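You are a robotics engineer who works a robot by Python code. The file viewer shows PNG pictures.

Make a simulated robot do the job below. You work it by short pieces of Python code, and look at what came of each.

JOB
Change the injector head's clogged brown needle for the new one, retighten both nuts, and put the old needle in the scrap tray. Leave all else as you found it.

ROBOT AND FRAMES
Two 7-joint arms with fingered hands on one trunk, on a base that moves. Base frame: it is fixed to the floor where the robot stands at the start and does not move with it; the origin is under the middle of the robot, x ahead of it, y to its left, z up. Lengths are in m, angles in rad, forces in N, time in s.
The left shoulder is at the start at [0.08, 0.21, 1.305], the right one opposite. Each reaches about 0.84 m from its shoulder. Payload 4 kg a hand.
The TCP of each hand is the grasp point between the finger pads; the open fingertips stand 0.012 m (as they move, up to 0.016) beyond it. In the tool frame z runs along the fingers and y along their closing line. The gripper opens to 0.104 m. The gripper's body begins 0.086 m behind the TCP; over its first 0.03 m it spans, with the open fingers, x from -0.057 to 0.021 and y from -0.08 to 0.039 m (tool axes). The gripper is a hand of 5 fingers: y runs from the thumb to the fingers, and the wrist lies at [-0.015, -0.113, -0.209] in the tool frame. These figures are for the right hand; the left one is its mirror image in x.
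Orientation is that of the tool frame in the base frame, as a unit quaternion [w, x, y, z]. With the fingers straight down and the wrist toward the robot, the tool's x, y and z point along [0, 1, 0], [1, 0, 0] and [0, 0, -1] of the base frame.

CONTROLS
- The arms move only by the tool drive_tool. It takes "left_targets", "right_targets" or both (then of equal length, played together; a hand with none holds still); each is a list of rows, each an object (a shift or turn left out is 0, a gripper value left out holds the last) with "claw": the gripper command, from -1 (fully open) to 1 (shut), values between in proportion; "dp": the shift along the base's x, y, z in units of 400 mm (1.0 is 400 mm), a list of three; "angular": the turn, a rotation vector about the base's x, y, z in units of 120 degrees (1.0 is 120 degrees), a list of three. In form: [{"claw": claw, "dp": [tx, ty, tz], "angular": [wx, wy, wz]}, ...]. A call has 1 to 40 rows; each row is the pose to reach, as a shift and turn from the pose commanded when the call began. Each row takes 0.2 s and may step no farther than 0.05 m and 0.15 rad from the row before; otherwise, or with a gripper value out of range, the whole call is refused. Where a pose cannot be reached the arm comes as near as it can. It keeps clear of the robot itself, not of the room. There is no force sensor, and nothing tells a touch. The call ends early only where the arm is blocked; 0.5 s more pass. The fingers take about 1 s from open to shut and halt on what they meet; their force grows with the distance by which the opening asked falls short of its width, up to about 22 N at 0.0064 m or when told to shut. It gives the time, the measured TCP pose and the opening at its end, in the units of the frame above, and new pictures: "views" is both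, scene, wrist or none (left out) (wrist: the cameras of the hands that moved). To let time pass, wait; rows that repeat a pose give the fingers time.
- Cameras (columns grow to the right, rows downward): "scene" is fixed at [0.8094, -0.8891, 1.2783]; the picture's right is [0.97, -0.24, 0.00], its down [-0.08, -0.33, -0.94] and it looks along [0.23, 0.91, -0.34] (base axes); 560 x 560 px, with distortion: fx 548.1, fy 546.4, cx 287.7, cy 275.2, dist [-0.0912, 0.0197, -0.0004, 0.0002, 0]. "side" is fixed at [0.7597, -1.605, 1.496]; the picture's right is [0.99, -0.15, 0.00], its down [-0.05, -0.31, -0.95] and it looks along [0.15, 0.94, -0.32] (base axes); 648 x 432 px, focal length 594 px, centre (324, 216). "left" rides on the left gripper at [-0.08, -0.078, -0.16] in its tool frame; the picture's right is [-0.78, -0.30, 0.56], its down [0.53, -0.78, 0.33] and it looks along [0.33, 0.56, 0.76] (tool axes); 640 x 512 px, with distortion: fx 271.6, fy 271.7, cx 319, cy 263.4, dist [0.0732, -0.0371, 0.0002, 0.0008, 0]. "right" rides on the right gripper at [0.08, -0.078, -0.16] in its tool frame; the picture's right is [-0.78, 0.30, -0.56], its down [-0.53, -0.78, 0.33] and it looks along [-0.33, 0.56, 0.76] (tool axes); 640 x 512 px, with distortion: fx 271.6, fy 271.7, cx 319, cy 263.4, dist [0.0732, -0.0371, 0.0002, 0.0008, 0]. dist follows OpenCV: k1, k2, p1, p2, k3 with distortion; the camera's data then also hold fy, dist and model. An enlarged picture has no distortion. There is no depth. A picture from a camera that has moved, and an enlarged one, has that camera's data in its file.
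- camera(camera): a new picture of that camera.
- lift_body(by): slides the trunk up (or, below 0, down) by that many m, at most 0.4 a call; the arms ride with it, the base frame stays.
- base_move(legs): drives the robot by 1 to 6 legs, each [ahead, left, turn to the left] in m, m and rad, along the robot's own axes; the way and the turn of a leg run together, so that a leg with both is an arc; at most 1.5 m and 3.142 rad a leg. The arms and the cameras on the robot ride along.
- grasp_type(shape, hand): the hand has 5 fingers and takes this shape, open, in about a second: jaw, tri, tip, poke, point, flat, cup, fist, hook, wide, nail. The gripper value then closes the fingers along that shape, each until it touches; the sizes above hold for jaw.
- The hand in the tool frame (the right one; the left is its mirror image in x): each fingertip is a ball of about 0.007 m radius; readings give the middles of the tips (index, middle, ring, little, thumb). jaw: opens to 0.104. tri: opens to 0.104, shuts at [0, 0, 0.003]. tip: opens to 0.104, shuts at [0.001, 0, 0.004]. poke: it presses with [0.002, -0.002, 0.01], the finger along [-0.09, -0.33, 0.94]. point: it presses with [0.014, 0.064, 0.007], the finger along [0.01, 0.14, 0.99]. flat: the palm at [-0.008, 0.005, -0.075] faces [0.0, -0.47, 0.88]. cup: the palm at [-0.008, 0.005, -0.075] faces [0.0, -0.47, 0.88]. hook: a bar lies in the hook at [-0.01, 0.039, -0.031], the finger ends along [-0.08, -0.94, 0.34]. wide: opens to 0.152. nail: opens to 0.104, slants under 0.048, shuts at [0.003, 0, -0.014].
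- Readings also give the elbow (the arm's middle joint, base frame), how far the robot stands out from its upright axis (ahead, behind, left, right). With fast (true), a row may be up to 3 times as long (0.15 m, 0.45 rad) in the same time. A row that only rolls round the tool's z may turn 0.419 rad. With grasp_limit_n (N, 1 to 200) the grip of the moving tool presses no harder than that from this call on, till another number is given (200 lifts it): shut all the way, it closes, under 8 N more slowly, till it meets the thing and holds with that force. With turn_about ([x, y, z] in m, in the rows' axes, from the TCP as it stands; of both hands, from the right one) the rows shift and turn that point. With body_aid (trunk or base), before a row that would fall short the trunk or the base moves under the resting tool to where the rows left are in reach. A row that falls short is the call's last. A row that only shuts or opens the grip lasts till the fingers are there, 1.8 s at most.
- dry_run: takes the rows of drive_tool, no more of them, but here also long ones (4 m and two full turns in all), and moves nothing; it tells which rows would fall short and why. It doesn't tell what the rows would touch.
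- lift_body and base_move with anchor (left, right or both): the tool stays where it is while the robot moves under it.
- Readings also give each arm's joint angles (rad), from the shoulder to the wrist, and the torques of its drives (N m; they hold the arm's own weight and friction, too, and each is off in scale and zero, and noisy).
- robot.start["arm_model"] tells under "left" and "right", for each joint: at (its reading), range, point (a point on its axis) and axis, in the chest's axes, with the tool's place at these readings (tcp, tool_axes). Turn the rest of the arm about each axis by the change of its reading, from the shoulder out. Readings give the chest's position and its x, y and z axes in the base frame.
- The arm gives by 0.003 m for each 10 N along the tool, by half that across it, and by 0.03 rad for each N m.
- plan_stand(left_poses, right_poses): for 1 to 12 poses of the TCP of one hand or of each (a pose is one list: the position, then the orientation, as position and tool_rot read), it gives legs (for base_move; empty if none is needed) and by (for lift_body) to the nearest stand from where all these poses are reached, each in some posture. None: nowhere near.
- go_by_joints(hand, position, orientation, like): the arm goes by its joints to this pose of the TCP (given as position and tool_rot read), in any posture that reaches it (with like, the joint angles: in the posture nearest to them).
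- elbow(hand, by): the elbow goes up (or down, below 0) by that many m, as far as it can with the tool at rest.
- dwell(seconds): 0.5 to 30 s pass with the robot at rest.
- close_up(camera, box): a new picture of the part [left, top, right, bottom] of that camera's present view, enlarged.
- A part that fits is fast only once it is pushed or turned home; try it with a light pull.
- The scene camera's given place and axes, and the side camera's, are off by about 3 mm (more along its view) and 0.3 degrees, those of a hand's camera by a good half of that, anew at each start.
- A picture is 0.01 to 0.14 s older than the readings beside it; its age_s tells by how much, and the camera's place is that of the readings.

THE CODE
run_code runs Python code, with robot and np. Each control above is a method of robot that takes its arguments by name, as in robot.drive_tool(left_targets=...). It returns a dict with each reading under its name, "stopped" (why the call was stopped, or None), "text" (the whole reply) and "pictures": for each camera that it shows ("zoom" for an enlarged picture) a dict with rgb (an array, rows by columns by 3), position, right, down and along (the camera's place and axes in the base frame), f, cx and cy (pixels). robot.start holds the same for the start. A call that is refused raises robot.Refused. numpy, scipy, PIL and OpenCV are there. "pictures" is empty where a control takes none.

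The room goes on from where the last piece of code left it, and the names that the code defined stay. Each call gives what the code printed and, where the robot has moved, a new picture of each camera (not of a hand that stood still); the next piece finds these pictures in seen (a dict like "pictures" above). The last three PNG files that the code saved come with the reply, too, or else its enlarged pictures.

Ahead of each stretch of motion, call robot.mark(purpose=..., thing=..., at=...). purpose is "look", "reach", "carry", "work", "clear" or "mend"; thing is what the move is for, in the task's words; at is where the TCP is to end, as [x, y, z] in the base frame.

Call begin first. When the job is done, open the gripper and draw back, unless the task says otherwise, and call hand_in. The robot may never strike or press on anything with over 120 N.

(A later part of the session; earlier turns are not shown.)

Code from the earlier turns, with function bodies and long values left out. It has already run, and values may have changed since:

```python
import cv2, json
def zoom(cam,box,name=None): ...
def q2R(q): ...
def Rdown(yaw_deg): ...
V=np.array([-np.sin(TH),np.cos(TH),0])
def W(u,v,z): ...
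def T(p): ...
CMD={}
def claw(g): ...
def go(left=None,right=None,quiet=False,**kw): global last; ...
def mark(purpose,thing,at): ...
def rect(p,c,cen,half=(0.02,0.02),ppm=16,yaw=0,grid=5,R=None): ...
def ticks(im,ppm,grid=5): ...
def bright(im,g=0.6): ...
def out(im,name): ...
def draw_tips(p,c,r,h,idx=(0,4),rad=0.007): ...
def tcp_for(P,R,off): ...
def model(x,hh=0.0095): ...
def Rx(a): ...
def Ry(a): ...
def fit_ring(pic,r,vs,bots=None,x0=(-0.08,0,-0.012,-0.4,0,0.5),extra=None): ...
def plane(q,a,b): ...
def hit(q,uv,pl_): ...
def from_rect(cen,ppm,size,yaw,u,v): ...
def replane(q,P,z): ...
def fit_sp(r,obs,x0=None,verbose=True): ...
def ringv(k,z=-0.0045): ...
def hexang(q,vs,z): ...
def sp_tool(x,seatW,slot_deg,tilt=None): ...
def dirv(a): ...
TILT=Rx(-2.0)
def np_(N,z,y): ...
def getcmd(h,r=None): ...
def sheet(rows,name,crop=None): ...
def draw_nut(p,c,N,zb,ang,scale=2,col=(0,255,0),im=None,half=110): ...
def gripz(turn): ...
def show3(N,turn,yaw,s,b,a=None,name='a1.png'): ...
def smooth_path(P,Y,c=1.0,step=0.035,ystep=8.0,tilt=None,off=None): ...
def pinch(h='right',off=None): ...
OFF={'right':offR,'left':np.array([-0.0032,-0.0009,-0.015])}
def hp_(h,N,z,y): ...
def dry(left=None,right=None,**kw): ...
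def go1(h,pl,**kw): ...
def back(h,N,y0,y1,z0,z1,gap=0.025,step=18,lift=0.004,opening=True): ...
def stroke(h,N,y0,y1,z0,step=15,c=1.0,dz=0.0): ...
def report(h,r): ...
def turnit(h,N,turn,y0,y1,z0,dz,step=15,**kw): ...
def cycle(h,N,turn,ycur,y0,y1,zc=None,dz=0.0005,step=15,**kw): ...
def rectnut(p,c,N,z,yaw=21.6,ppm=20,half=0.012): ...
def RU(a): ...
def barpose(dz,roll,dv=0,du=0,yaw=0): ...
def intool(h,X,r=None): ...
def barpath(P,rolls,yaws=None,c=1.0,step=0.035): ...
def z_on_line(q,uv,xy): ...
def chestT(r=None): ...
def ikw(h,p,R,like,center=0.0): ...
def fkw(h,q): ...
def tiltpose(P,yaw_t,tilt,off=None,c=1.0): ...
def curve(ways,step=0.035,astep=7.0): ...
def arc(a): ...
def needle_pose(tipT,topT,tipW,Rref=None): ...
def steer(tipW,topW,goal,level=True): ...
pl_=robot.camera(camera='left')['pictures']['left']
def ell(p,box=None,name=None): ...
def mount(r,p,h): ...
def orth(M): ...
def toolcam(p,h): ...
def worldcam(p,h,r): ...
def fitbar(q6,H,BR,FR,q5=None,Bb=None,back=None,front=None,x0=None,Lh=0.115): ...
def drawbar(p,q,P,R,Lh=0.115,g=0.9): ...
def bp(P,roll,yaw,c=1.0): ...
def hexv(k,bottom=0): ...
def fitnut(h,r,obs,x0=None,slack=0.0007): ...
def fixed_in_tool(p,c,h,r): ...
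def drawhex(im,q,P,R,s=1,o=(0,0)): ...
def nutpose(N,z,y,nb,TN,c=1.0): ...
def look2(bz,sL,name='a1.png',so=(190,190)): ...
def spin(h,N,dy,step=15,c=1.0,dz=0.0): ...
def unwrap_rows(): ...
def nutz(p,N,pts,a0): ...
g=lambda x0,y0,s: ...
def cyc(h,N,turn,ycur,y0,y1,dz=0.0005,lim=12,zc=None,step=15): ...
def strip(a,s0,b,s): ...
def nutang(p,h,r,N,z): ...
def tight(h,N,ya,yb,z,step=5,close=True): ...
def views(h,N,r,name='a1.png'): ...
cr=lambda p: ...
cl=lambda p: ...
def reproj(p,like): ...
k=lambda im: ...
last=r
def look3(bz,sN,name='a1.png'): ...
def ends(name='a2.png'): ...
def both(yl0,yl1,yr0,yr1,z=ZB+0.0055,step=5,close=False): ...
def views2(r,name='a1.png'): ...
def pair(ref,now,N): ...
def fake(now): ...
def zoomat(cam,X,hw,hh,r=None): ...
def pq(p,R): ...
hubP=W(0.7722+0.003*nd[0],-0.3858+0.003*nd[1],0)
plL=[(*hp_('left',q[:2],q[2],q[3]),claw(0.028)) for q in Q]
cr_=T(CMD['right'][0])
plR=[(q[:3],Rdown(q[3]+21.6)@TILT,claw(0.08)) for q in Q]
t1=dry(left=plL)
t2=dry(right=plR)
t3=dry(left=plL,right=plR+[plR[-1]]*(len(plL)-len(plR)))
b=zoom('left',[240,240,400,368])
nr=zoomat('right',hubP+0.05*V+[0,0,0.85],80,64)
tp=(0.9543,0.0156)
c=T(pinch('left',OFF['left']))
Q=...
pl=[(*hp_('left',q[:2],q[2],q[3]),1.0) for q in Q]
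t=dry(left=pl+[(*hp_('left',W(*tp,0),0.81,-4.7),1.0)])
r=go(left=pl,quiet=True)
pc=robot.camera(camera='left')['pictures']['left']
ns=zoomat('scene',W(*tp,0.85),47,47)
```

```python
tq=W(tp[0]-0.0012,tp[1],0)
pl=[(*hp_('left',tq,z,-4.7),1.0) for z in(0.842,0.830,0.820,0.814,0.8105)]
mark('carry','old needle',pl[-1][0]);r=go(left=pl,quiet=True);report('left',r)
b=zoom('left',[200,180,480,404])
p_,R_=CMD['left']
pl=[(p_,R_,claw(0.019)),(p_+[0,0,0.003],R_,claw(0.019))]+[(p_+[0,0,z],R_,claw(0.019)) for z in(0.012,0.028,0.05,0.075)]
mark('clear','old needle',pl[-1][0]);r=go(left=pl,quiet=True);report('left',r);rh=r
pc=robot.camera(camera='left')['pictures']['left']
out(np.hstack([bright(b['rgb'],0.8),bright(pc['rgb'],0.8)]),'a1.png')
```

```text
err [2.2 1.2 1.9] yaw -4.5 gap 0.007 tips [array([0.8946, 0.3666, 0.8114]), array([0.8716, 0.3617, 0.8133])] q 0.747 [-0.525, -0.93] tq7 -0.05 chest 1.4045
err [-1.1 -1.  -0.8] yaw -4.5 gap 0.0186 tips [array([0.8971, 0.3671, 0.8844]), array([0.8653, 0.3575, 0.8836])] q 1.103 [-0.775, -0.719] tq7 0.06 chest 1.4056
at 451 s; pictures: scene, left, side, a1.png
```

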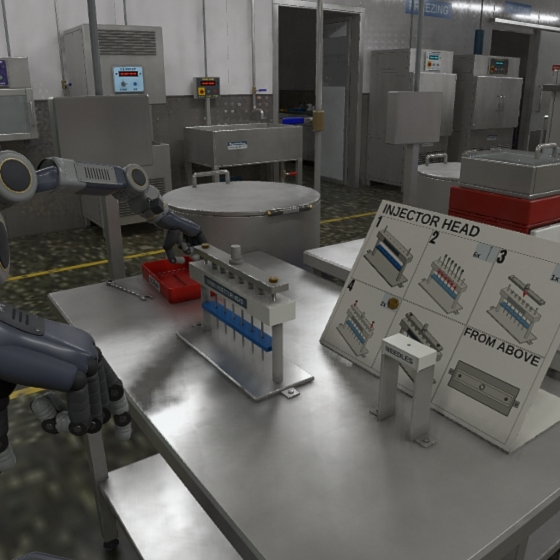

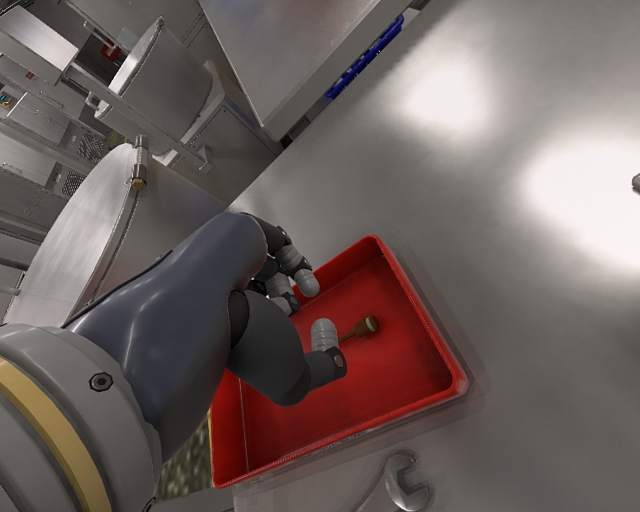

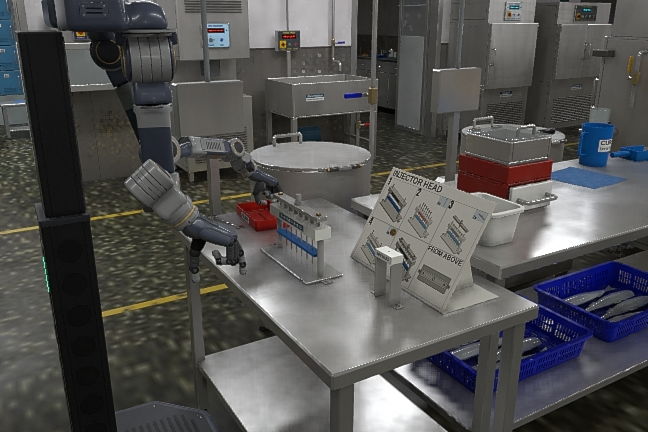

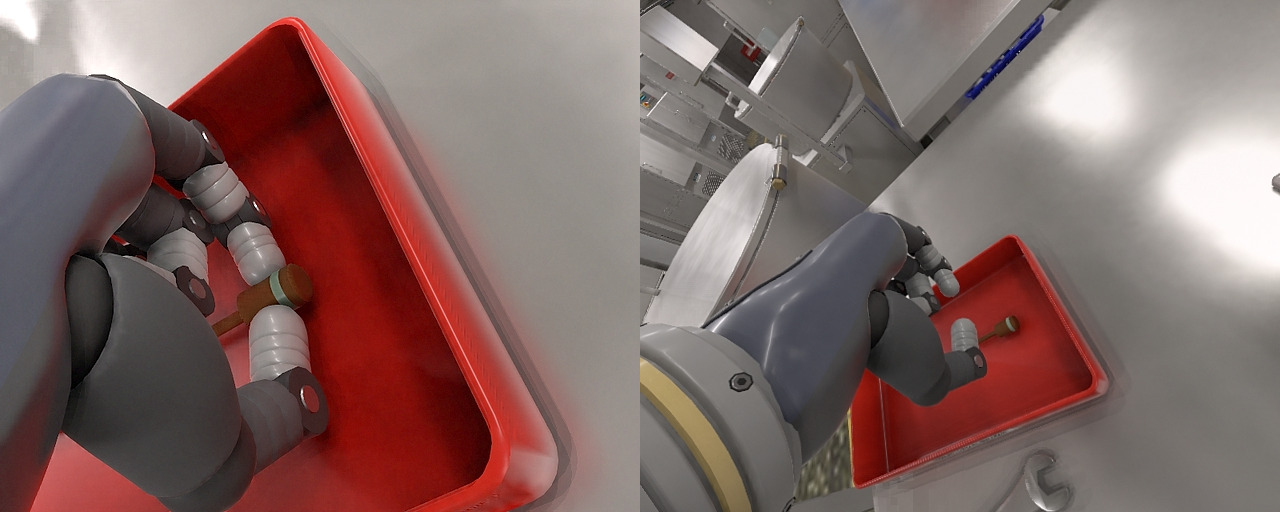

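```python
c=T(pinch('left',OFF['left']));ringA=(0.8105,0.1875)
Q=curve([(W(*c),-4.7),(W(0.915,0.06,0.90),1),(W(0.84,0.15,0.885),11),(W(ringA[0],ringA[1],0.85),16),(W(ringA[0],ringA[1],0.832),16)],step=0.035)
pl=[(*hp_('left',q[:2],q[2],q[3]),claw(0.034)) for q in Q];t=dry(left=pl);print(len(pl),t);assert 'every row' in t
mark('mend','spanner',pl[-1][0]);r=go(left=pl,quiet=True);report('left',r);rh=r
b=zoomat('left',W(*ringA,0.809),54,43);b2=zoomat('left',W(0.832,0.11,0.806),130,104);ns=zoomat('scene',W(*ringA,0.81),47,47)
out(np.hstack([ticks(bright(rect(q,None,W(*ringA,0.8093),(0.025,0.025),12,yaw=37.5),0.8),12,5) for q in(b,ns)]),'a1.png')
out(ticks(bright(rect(b2,None,W(0.8315,0.112,0.805),(0.11,0.03),7,yaw=-74+21.5),0.8),7,10),'a2.png')
```

```text
8 every row is in reach
err [ 0.8 -0.8 -1. ] yaw 16.1 gap 0.0334 tips [array([0.706 , 0.4868, 0.83  ]), array([0.6672, 0.456 , 0.8303])] q 1.157 [-0.703, -0.922] tq7 -0.01 chest 1.4054
at 453 s; pictures: scene, left, side, a1.png, a2.png
```

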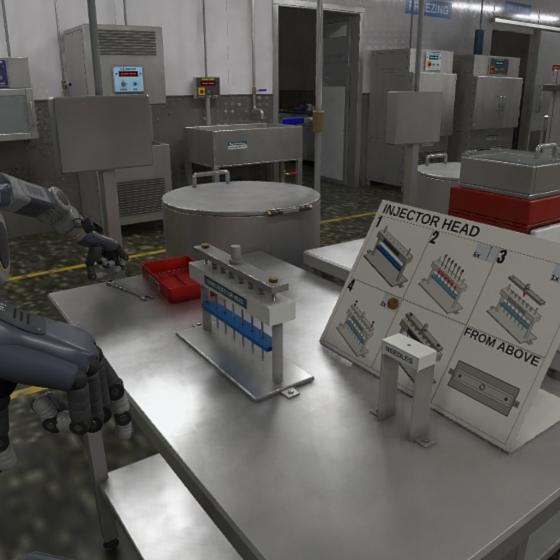

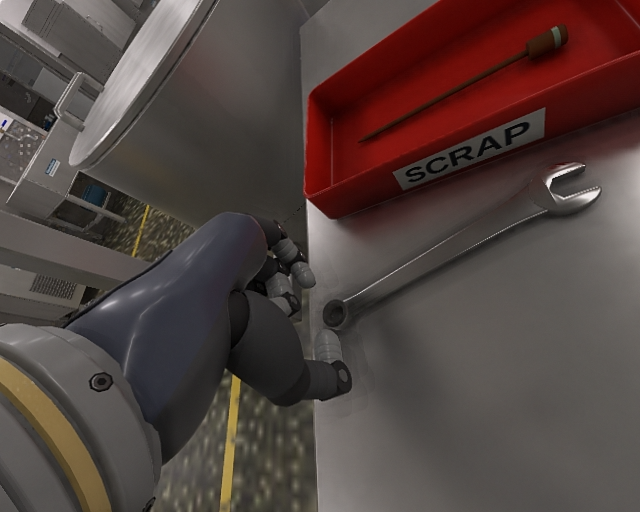

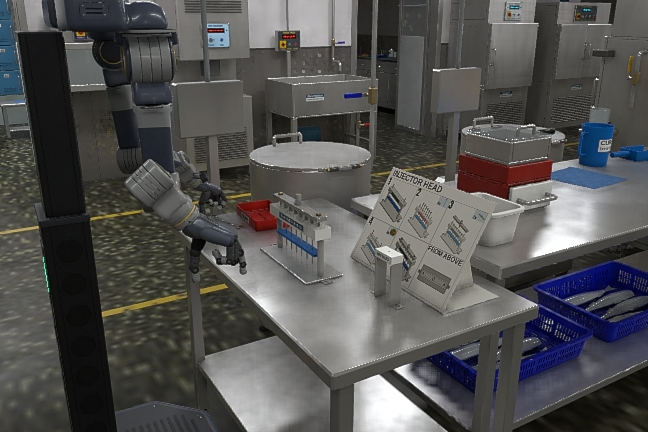

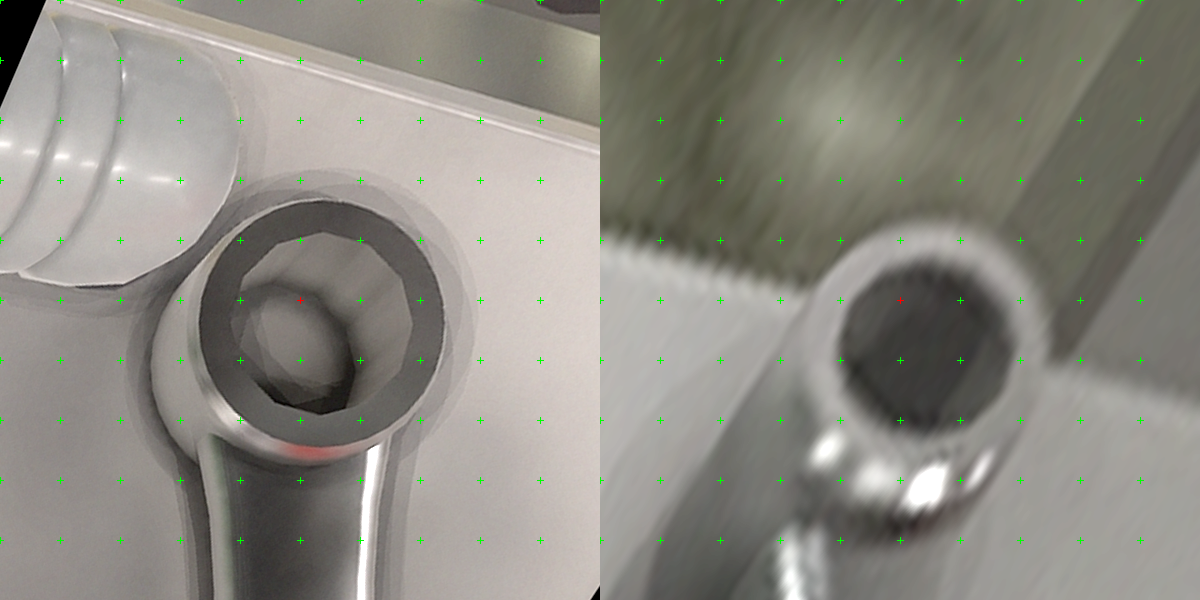

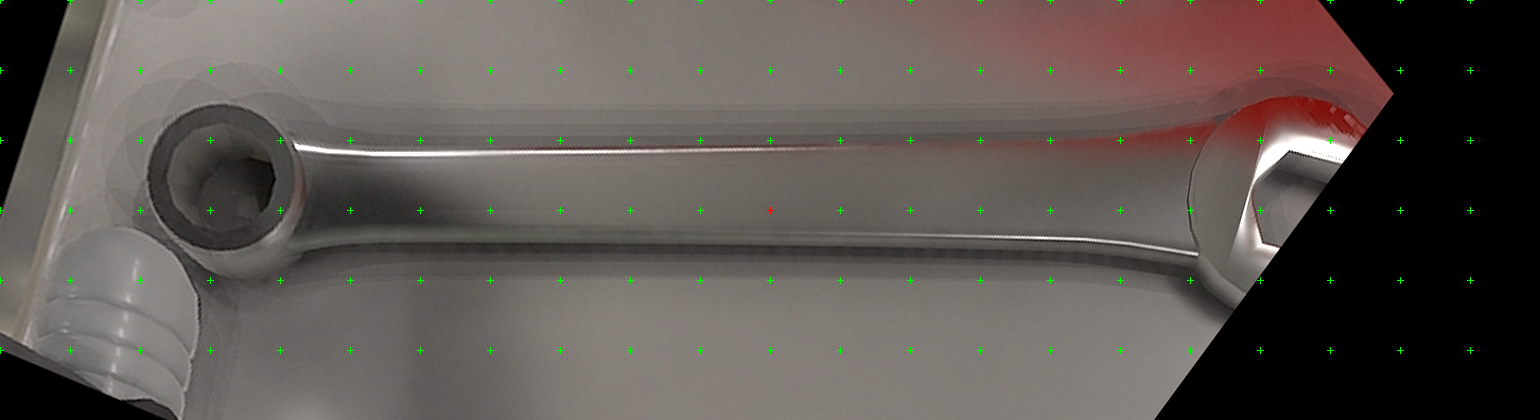

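```python
ringP=W(0.8128,0.1856,0)
pl=[(*hp_('left',ringP,z,16.3),claw(0.034)) for z in(0.822,0.813,0.8075,0.8045)]
mark('mend','spanner',pl[-1][0]);r=go(left=pl,quiet=True);report('left',r);print(r['left_fingertips']);rh=r
b=zoom('left',[258,258,382,357]);ns=zoomat('scene',W(*ringA,0.81),47,47)
tb=toolcam(b,'left')
Rt=q2R(r['left_tool_rot']);zt=intool('left',ringP+[0,0,0.8093])[2]
out(np.hstack([ticks(bright(rect(tb,None,[-0.0024,-0.0012,zt],(0.03,0.03),10,R=np.array([[0,1,0],[1,0,0],[0,0,-1.]]).T),0.8),10,5),cv2.resize(bright(ns['rgb'],0.8)[150:400,150:400],(600,600),interpolation=cv2.INTER_CUBIC)]),'a1.png');print(zt)
```

```text
err [0.4 0.4 4.3] yaw 16.3 gap 0.0344 tips [array([0.7085, 0.4867, 0.8097]), array([0.6693, 0.4567, 0.8091])] q 1.037 [-0.641, -1.045] tq7 -0.04 chest 1.4052
[[-0.0022, 0.0242, -0.0149], [0.0089, -0.0035, -0.0469], [0.0251, -0.0076, -0.0562], [0.0368, -0.0086, -0.0626], [-0.0018, -0.0251, -0.0162]]
-0.015475447383486388
at 455 s; pictures: scene, left, side, a1.png
```

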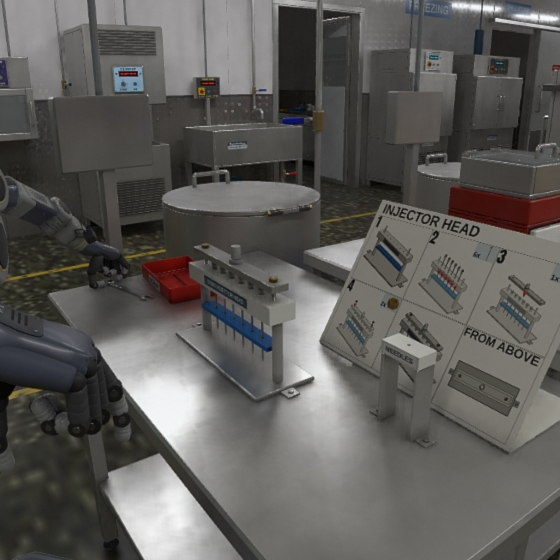

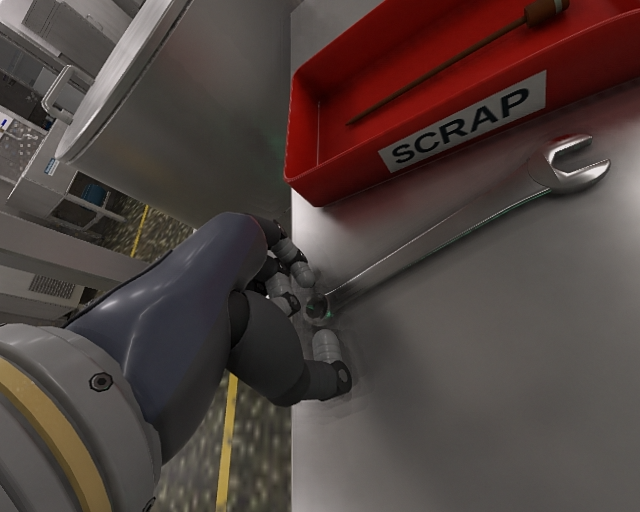

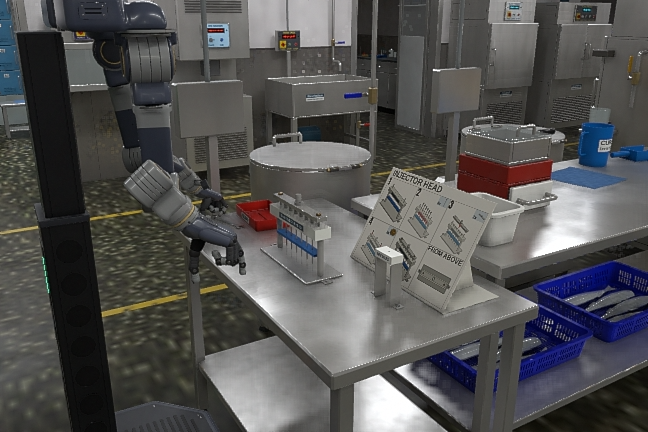

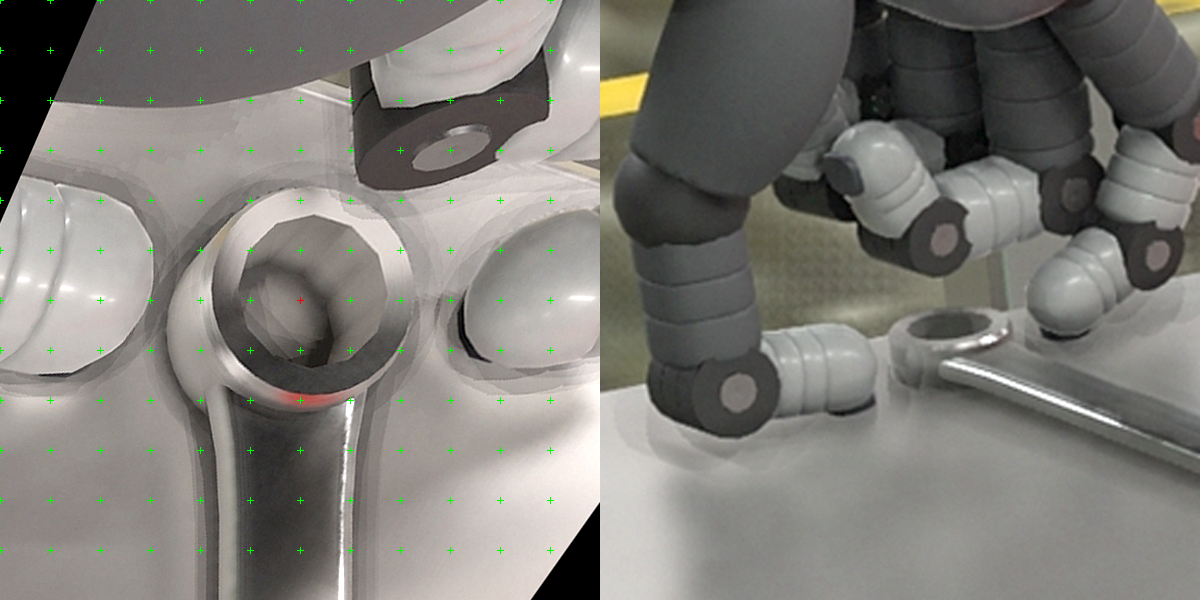

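```python
mark('mend','spanner',CMD['left'][0])
r=go(left=[(CMD['left'][0],CMD['left'][1],1.0)],quiet=True,grasp_limit_n=7);report('left',r);print(r['left_fingertips']);rh=r
def ringlook(r,X,name='a1.png'):
    b=zoom('left',[258,258,382,357]);ns=zoomat('scene',X,47,47)
    out(np.hstack([ticks(bright(rect(toolcam(b,'left'),None,[-0.0024,-0.0012,-0.0165],(0.03,0.03),10,R=np.array([[0,1,0],[1,0,0],[0,0,-1.]]).T),0.8),10,5),cv2.resize(bright(ns['rgb'],0.8)[150:400,150:400],(600,600),interpolation=cv2.INTER_CUBIC)]),name)
ringlook(r,W(*ringA,0.81))
```

```text
err [0.2 0.2 4. ] yaw 16.2 gap 0.0249 tips [array([0.7033, 0.4814, 0.8076]), array([0.673 , 0.4593, 0.809 ])] q 1.037 [-0.642, -1.044] tq7 -0.09 chest 1.405
[[-0.0031, 0.0171, -0.0134], [0.0089, -0.0035, -0.0469], [0.0251, -0.0076, -0.0562], [0.0368, -0.0086, -0.0626], [-0.002, -0.0204, -0.0161]]
at 455 s; pictures: scene, left, side, a1.png
```

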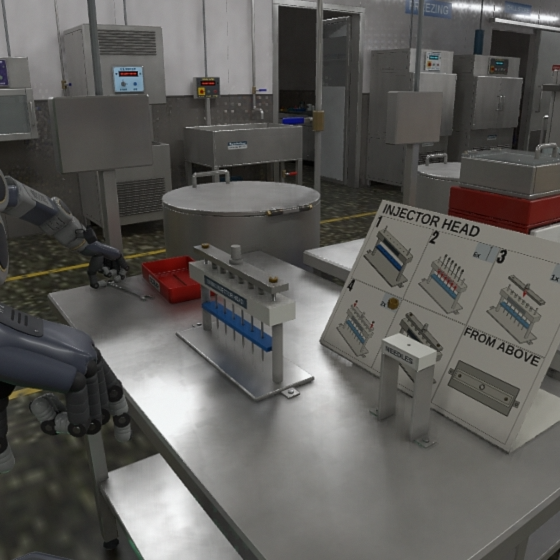

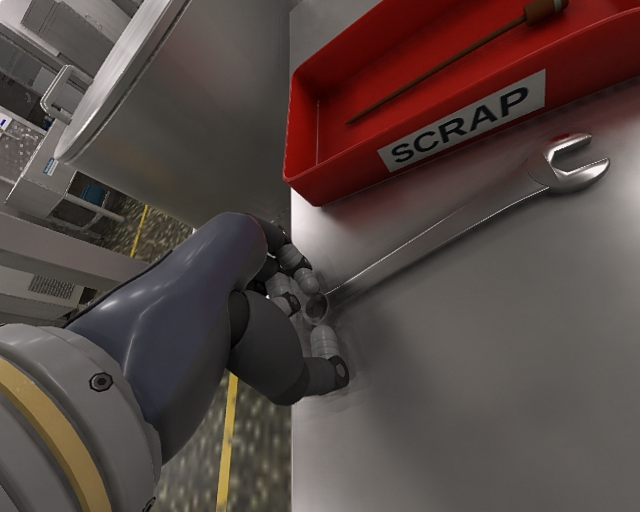

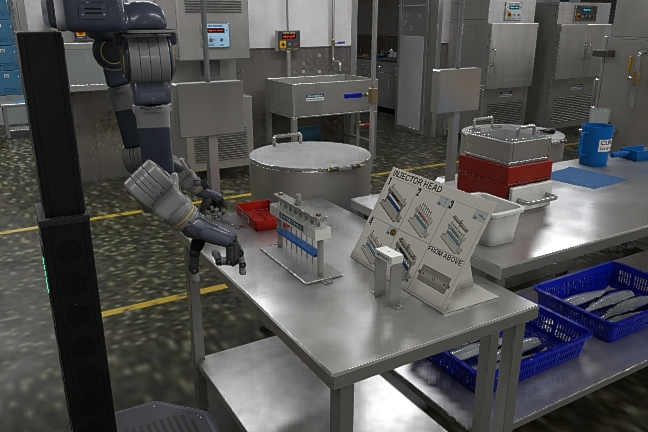

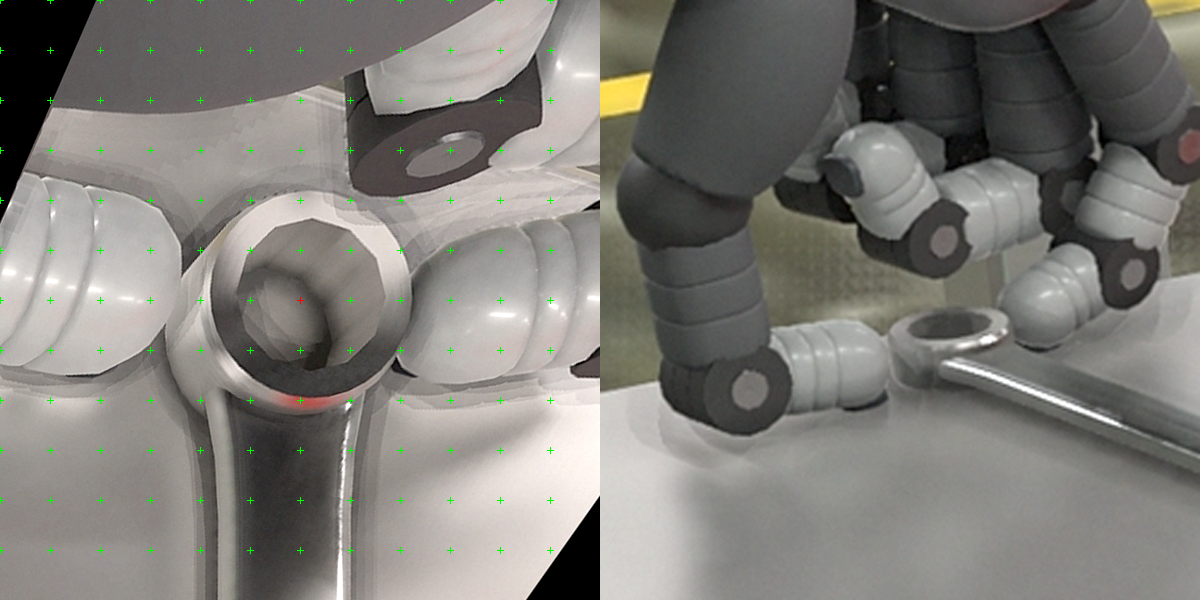

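```python
pl=[(*hp_('left',ringP,z,16.3),1.0) for z in(0.8062,0.8066,0.8066)]
r=go(left=pl,quiet=True,grasp_limit_n=9);report('left',r);print(r['left_fingertips']);rh=r
ringlook(r,W(*ringA,0.81))
```

```text
err [0.4 0.8 2.4] yaw 16.0 gap 0.0146 tips [array([0.6999, 0.4802, 0.8087]), array([0.6774, 0.4619, 0.8098])] q 1.04 [-0.646, -1.045] tq7 -0.05 chest 1.4046
[[-0.0023, 0.0131, -0.0141], [0.0077, -0.0024, -0.0522], [0.0247, -0.0069, -0.0597], [0.0358, -0.0083, -0.0662], [-0.003, -0.0158, -0.0163]]
at 456 s; pictures: scene, left, side, a1.png
```

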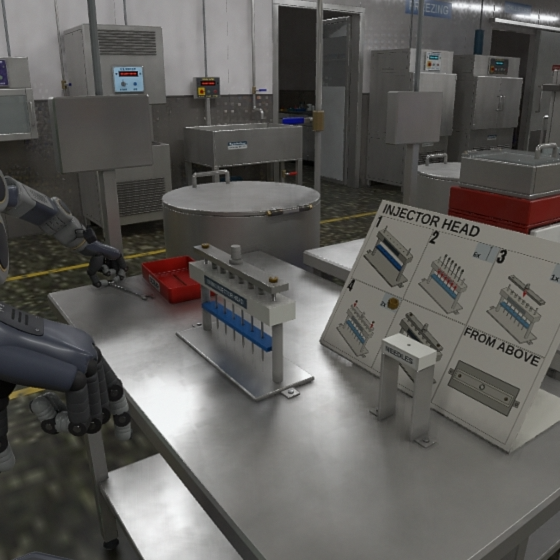

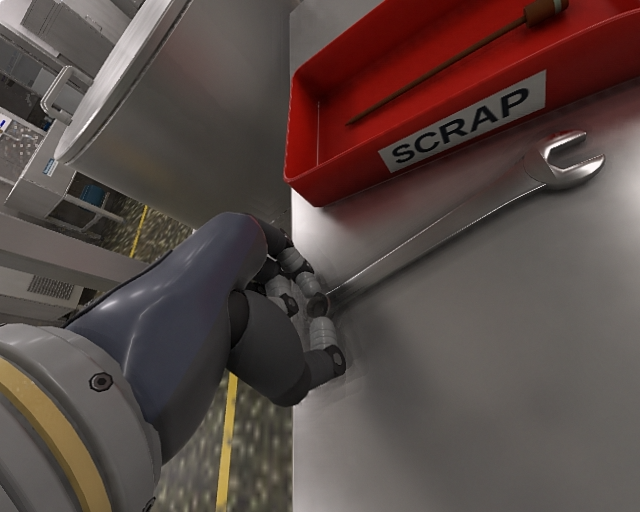

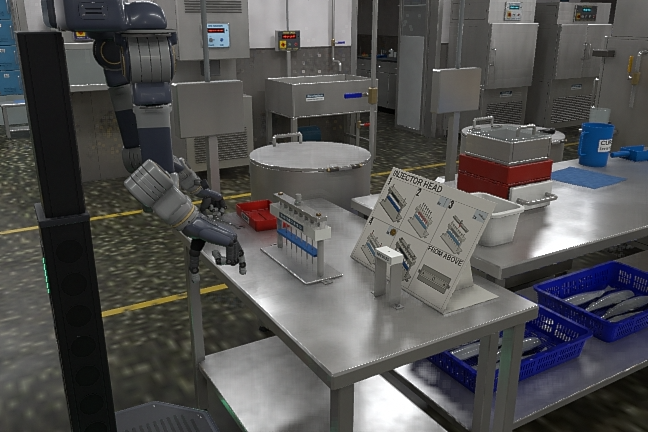

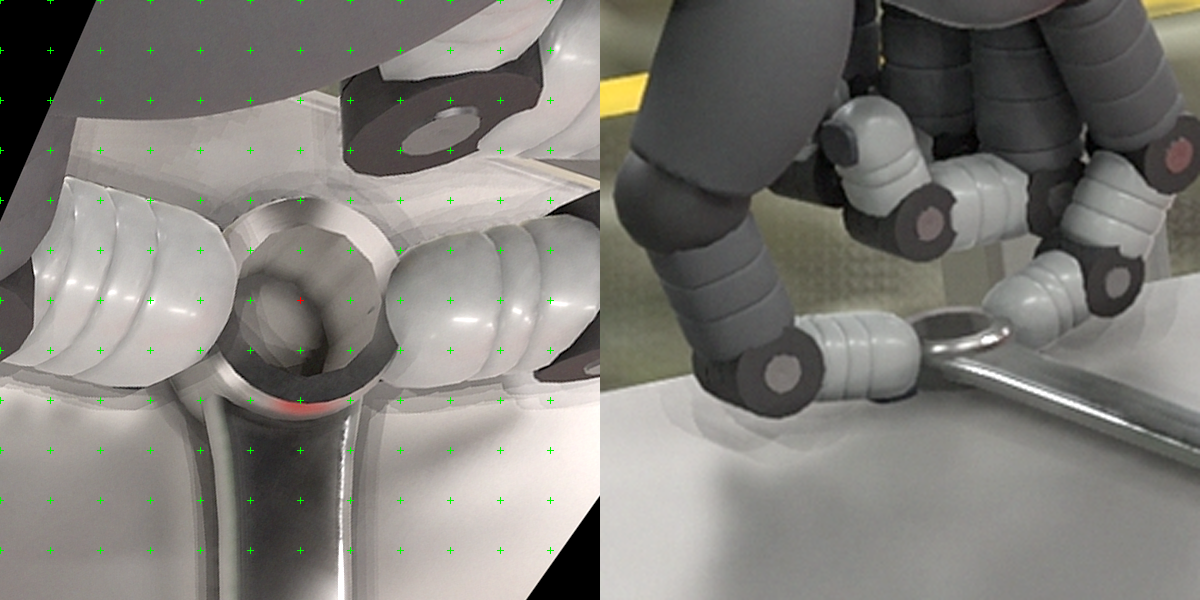

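```python
import inspect
ringP=W(0.8128,0.1856,0.8066)
ringlook(last,ringP,'a1.png')
p=robot.camera(camera='scene')['pictures']['scene'];out(cv2.resize(bright(p['rgb'],0.8),None,fx=2,fy=2,interpolation=cv2.INTER_CUBIC),'a2.png')
p=robot.camera(camera='left')['pictures']['left'];out(cv2.resize(bright(p['rgb'],0.8),None,fx=2,fy=2,interpolation=cv2.INTER_CUBIC),'a3.png')
print(last['text'])
```

```text
time: 456.5
left_position: [0.6885, 0.4743, 0.7941]
left_tool_rot: [0.008, 0.441, 0.897, 0.016]
left_finger_gap: 0.0146
left_shape: nail
left_fingertips: [[-0.0023, 0.0131, -0.0141], [0.0077, -0.0024, -0.0522], [0.0247, -0.0069, -0.0597], [0.0358, -0.0083, -0.0662], [-0.003, -0.0158, -0.0163]]
left_joint angles: [-0.131, 0.19, 1.152, 1.04, 0.457, -0.646, -1.045]
left_joint torques: [0.34, 5.06, -1.01, 4.14, 0.31, 0.46, -0.05]
left_elbow: [0.5041, 0.1431, 1.1078]
right_position: [0.7253, -0.4779, 0.9987]
right_tool_rot: [0.012, 0.644, 0.765, 0.014]
right_finger_gap: 0.0797
right_shape: nail
right_fingertips: [[0.0002, 0.0468, 0.0039], [-0.0089, -0.004, -0.0466], [-0.0252, -0.0074, -0.056], [-0.0358, -0.0081, -0.0626], [0.0001, -0.0483, 0.0033]]
right_joint angles: [1.688, 0.017, 0.169, 1.822, 0.709, -1.85, -1.489]
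right_joint torques: [0.0, 4.54, 0.06, 4.68, 0.79, 0.16, -0.05]
right_elbow: [0.5916, -0.2246, 1.1029]
left joints allow a turn about the tool's z of: [1.396, -0.175]
trunk travel left (down, up): [-0.78, 0.06]
robot x, y, heading: [0.4462, -0.0735, 0.338]
stands out: [0.466, 0.27, 0.5, 0.54]
chest position: [0.4478, -0.0731, 1.4046]
chest axes: [[0.9424, 0.3345, -0.0004], [-0.3345, 0.9424, 0.0007], [0.0006, -0.0006, 1.0]]
at 456 s; pictures: a1.png, a2.png, a3.png
```

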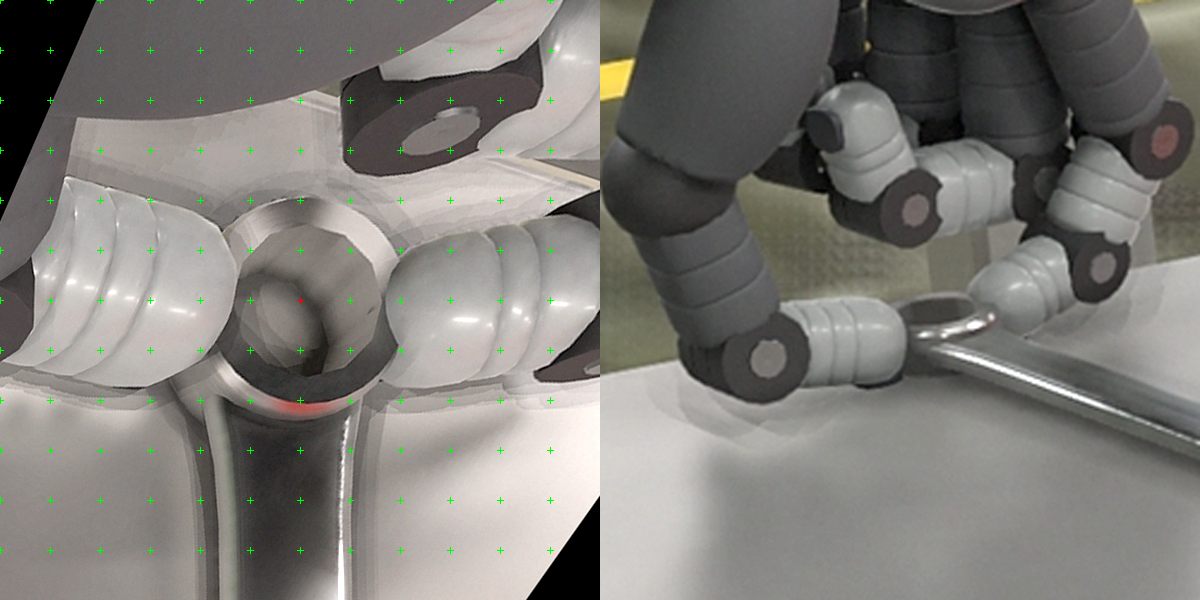

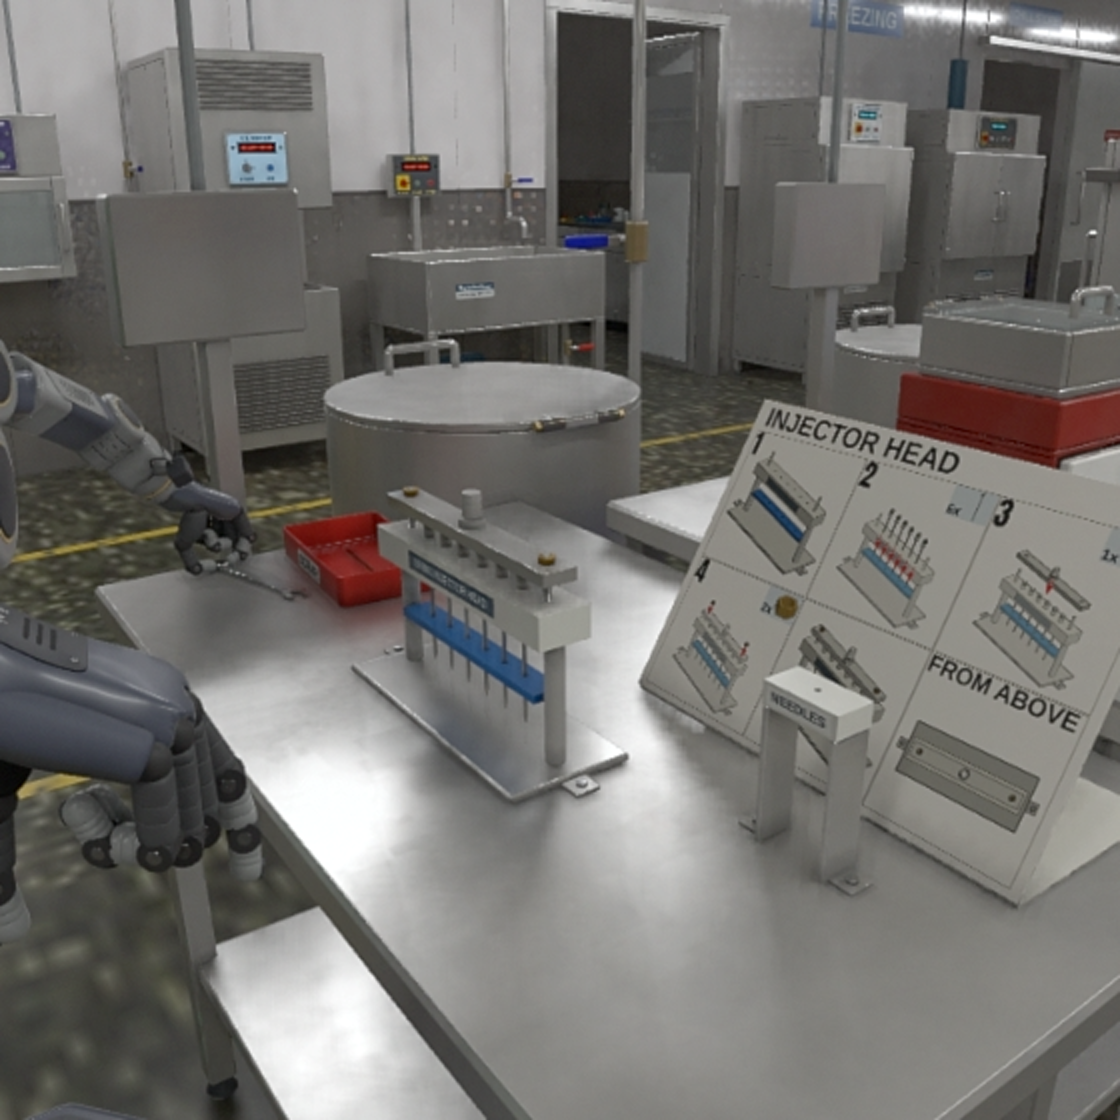

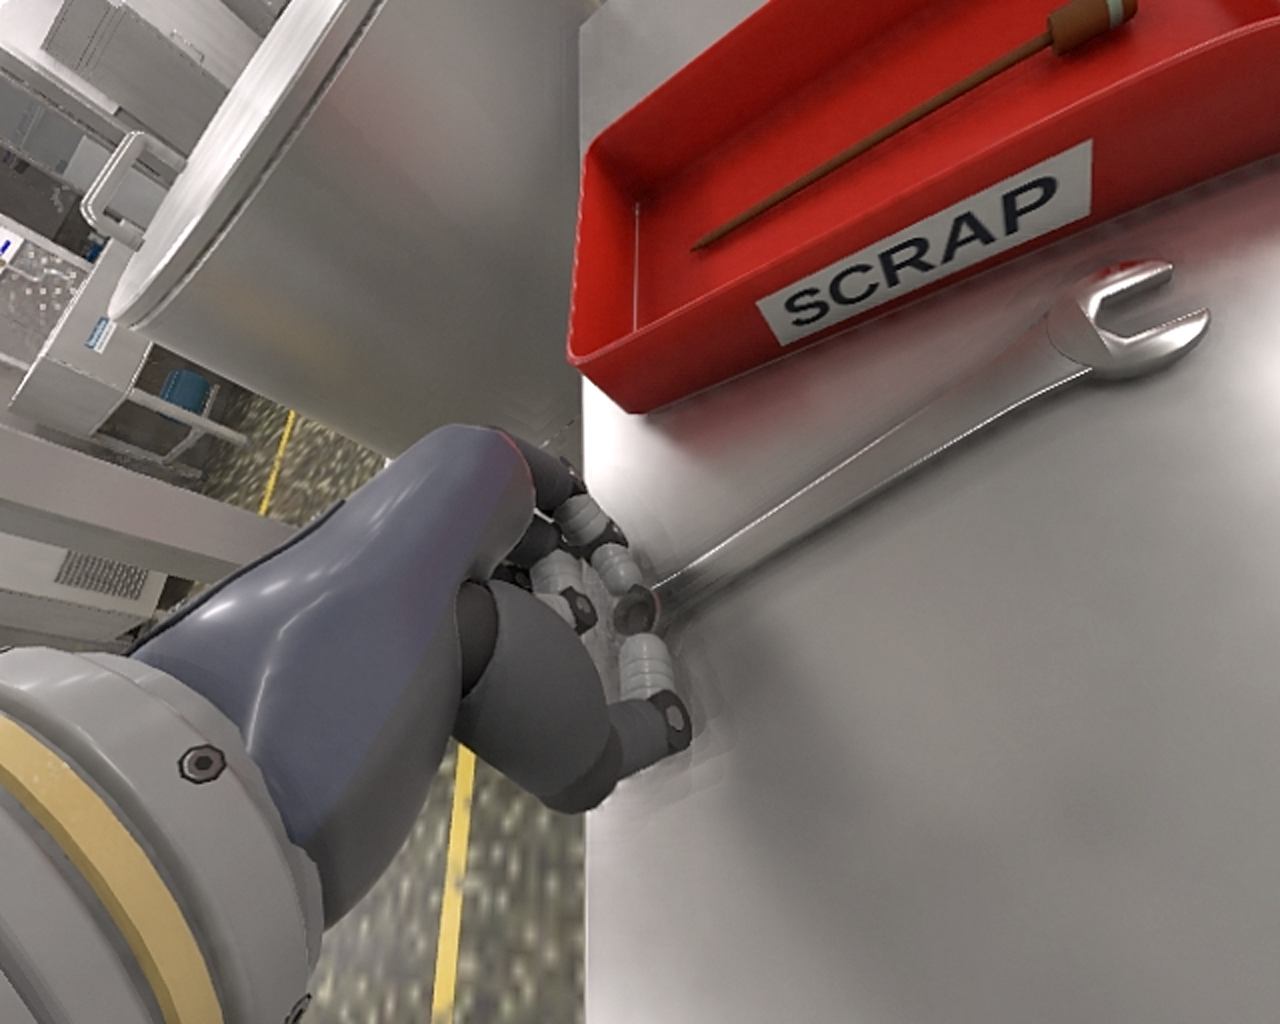

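```python
d2=np.array([0.276,-0.961]);r0=np.array([0.8128,0.1856])
def ringat(s,z,yaw=16.3): 
    q=r0+d2*s; return hp_('left',W(q[0],q[1],z),z,yaw)
rows=[(*ringat(s,z),1.0) for s,z in[(0,0.8106),(0.0003,0.817),(0.001,0.825),(0.002,0.835),(0.004,0.847),(0.007,0.860)]]
print(dry(left=rows))
mark('mend','spanner',rows[-1][0])
r=go(left=rows,quiet=True,grasp_limit_n=9);report('left',r)
P=pinch('left',OFF['left']);print(T(P))
ringlook(r,P,'a1.png')
z=zoomat('scene',W(0.835,0.11,0.84),70,70);out(bright(z['rgb'],0.8),'a2.png')
p=robot.camera(camera='left')['pictures']['left'];out(cv2.resize(bright(p['rgb'],0.8),None,fx=1.5,fy=1.5,interpolation=cv2.INTER_CUBIC),'a3.png')
```

```text
every row is in reach
err [-1.9  0.3 -0.6] yaw 16.2 gap 0.0137 tips [array([0.7019, 0.4742, 0.859 ]), array([0.6788, 0.4567, 0.8593])] q 1.285 [-0.754, -0.742] tq7 -0.01 chest 1.4054
[0.8147 0.1789 0.86  ]
at 458 s; pictures: scene, left, side, a1.png, a2.png, a3.png
```

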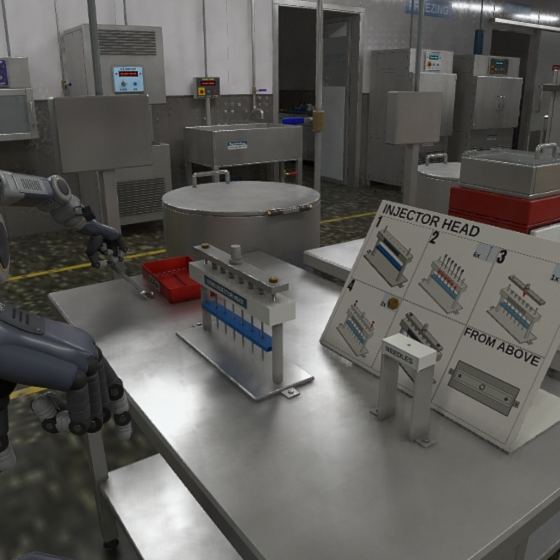

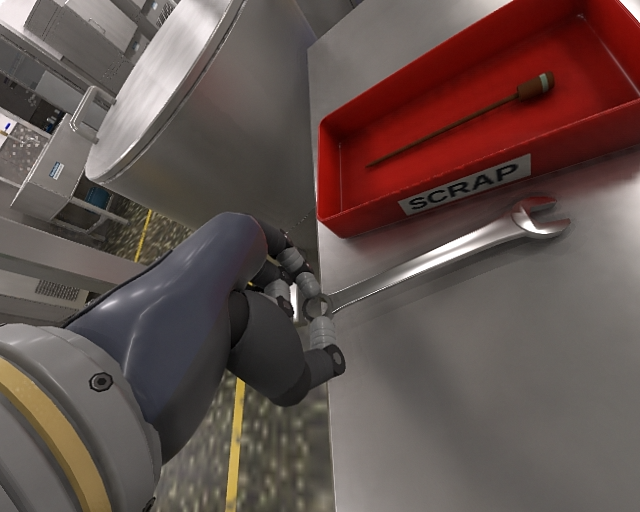

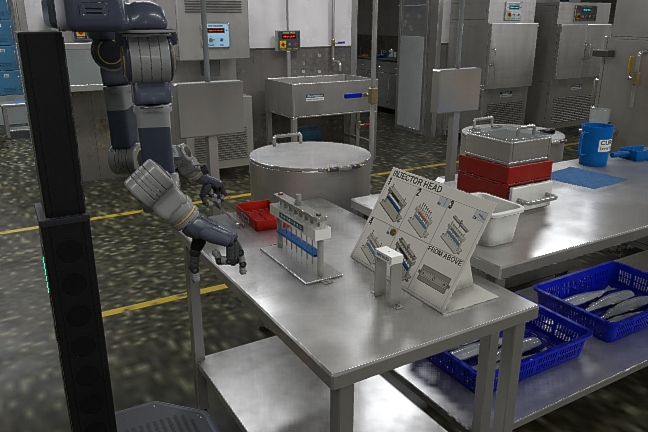

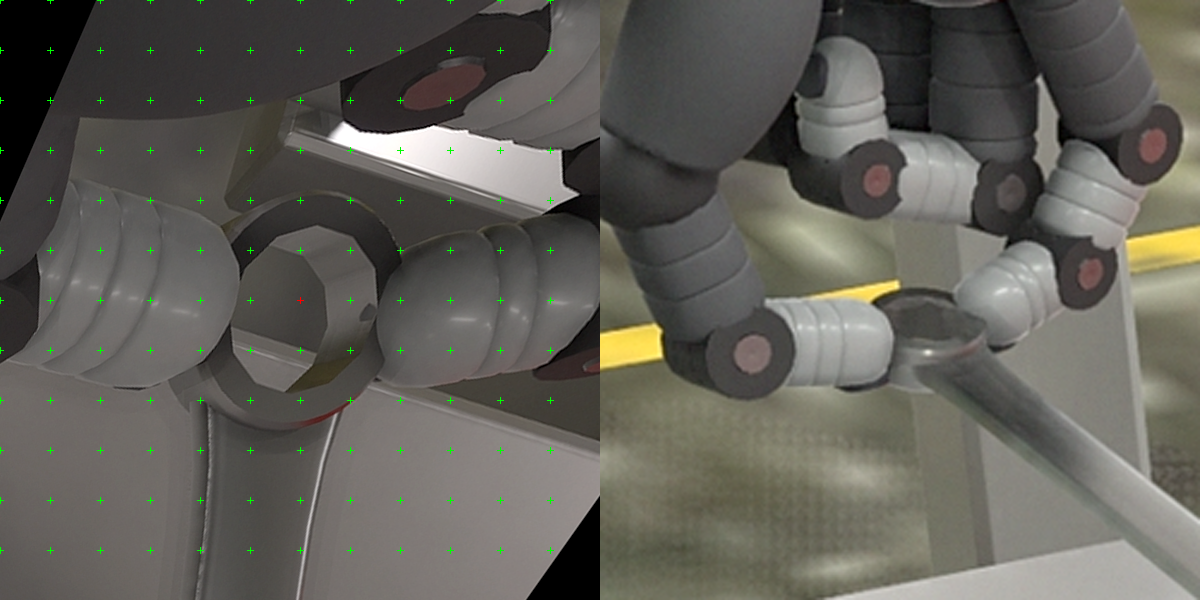

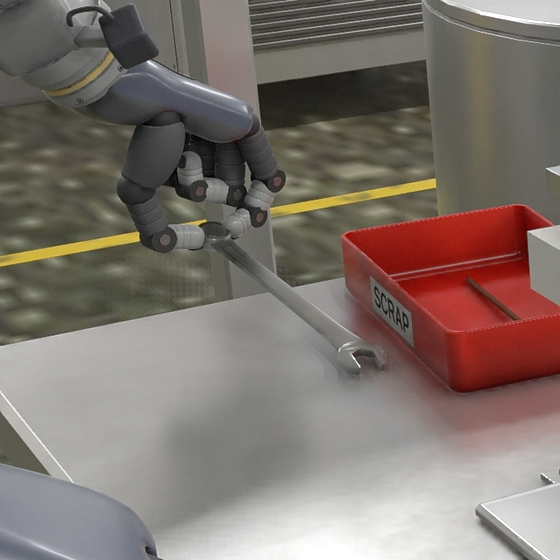

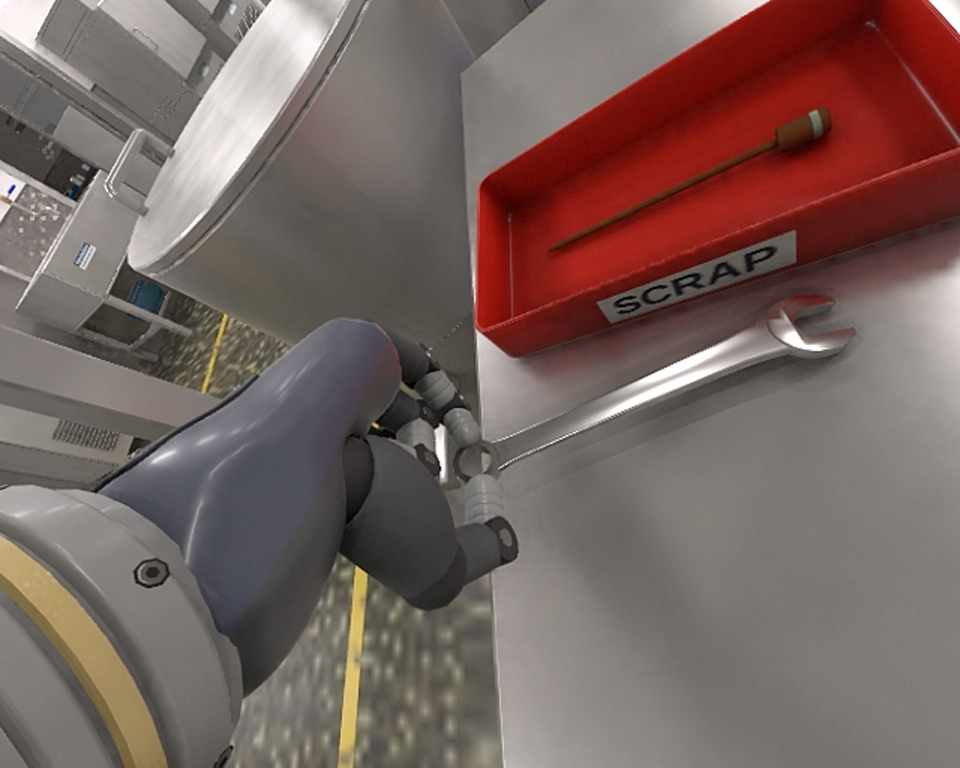

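```python
J=W(0.856,0.035,0.805)
zs=zoomat('scene',J,47,47);zl=zoomat('left',J,53,43)
out(bright(zs['rgb'],0.8),'a1.png');out(bright(zl['rgb'],0.8),'a2.png')
```

```text
at 458 s; pictures: a1.png, a2.png
```

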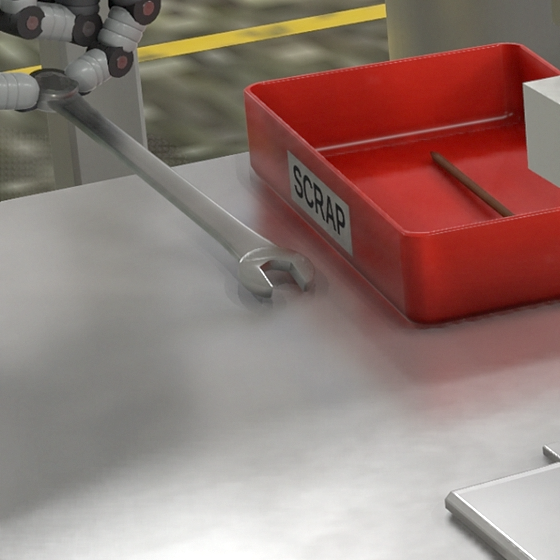

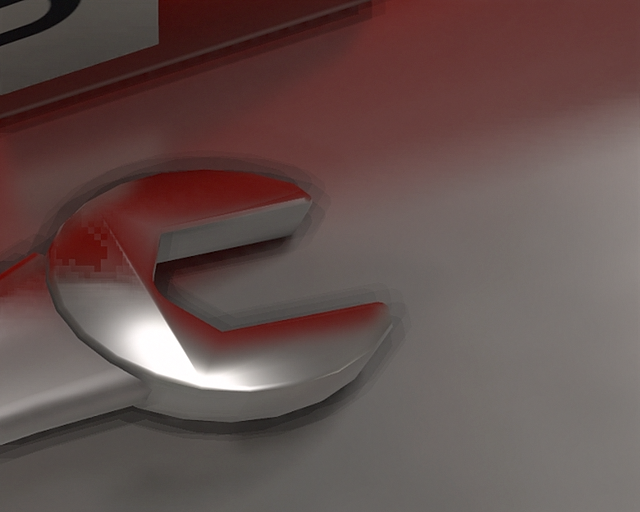

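```python
rows=[]
for th in [24,30,36,42,48,54,59,62]:
    t=np.radians(th);sj=0.159-0.022*(th-20)/42
    rows.append((*ringat(sj-0.162*np.cos(t),0.8046+0.162*np.sin(t)),1.0))
print(dry(left=rows))
mark('mend','spanner',rows[-1][0])
r=go(left=rows,quiet=True);report('left',r)
P=pinch('left',OFF['left']);print(T(P),r['left_fingertips'])
ringlook(r,P,'a1.png')
z=zoomat('scene',W(0.835,0.09,0.88),70,70);out(bright(z['rgb'],0.8),'a2.png')
```

```text
every row is in reach
err [ 1.2  0.2 -0.7] yaw 16.2 gap 0.0136 tips [array([0.7378, 0.4313, 0.9466]), array([0.7147, 0.4138, 0.9468])] q 1.641 [-0.941, -0.236] tq7 0.04 chest 1.4054
[0.8296 0.127  0.9476] [[-0.0023, 0.0131, -0.0141], [0.0085, -0.0011, -0.0592], [0.025, -0.0041, -0.0654], [0.0372, -0.0061, -0.0696], [-0.002, -0.0158, -0.0154]]
at 460 s; pictures: scene, left, side, a1.png, a2.png
```

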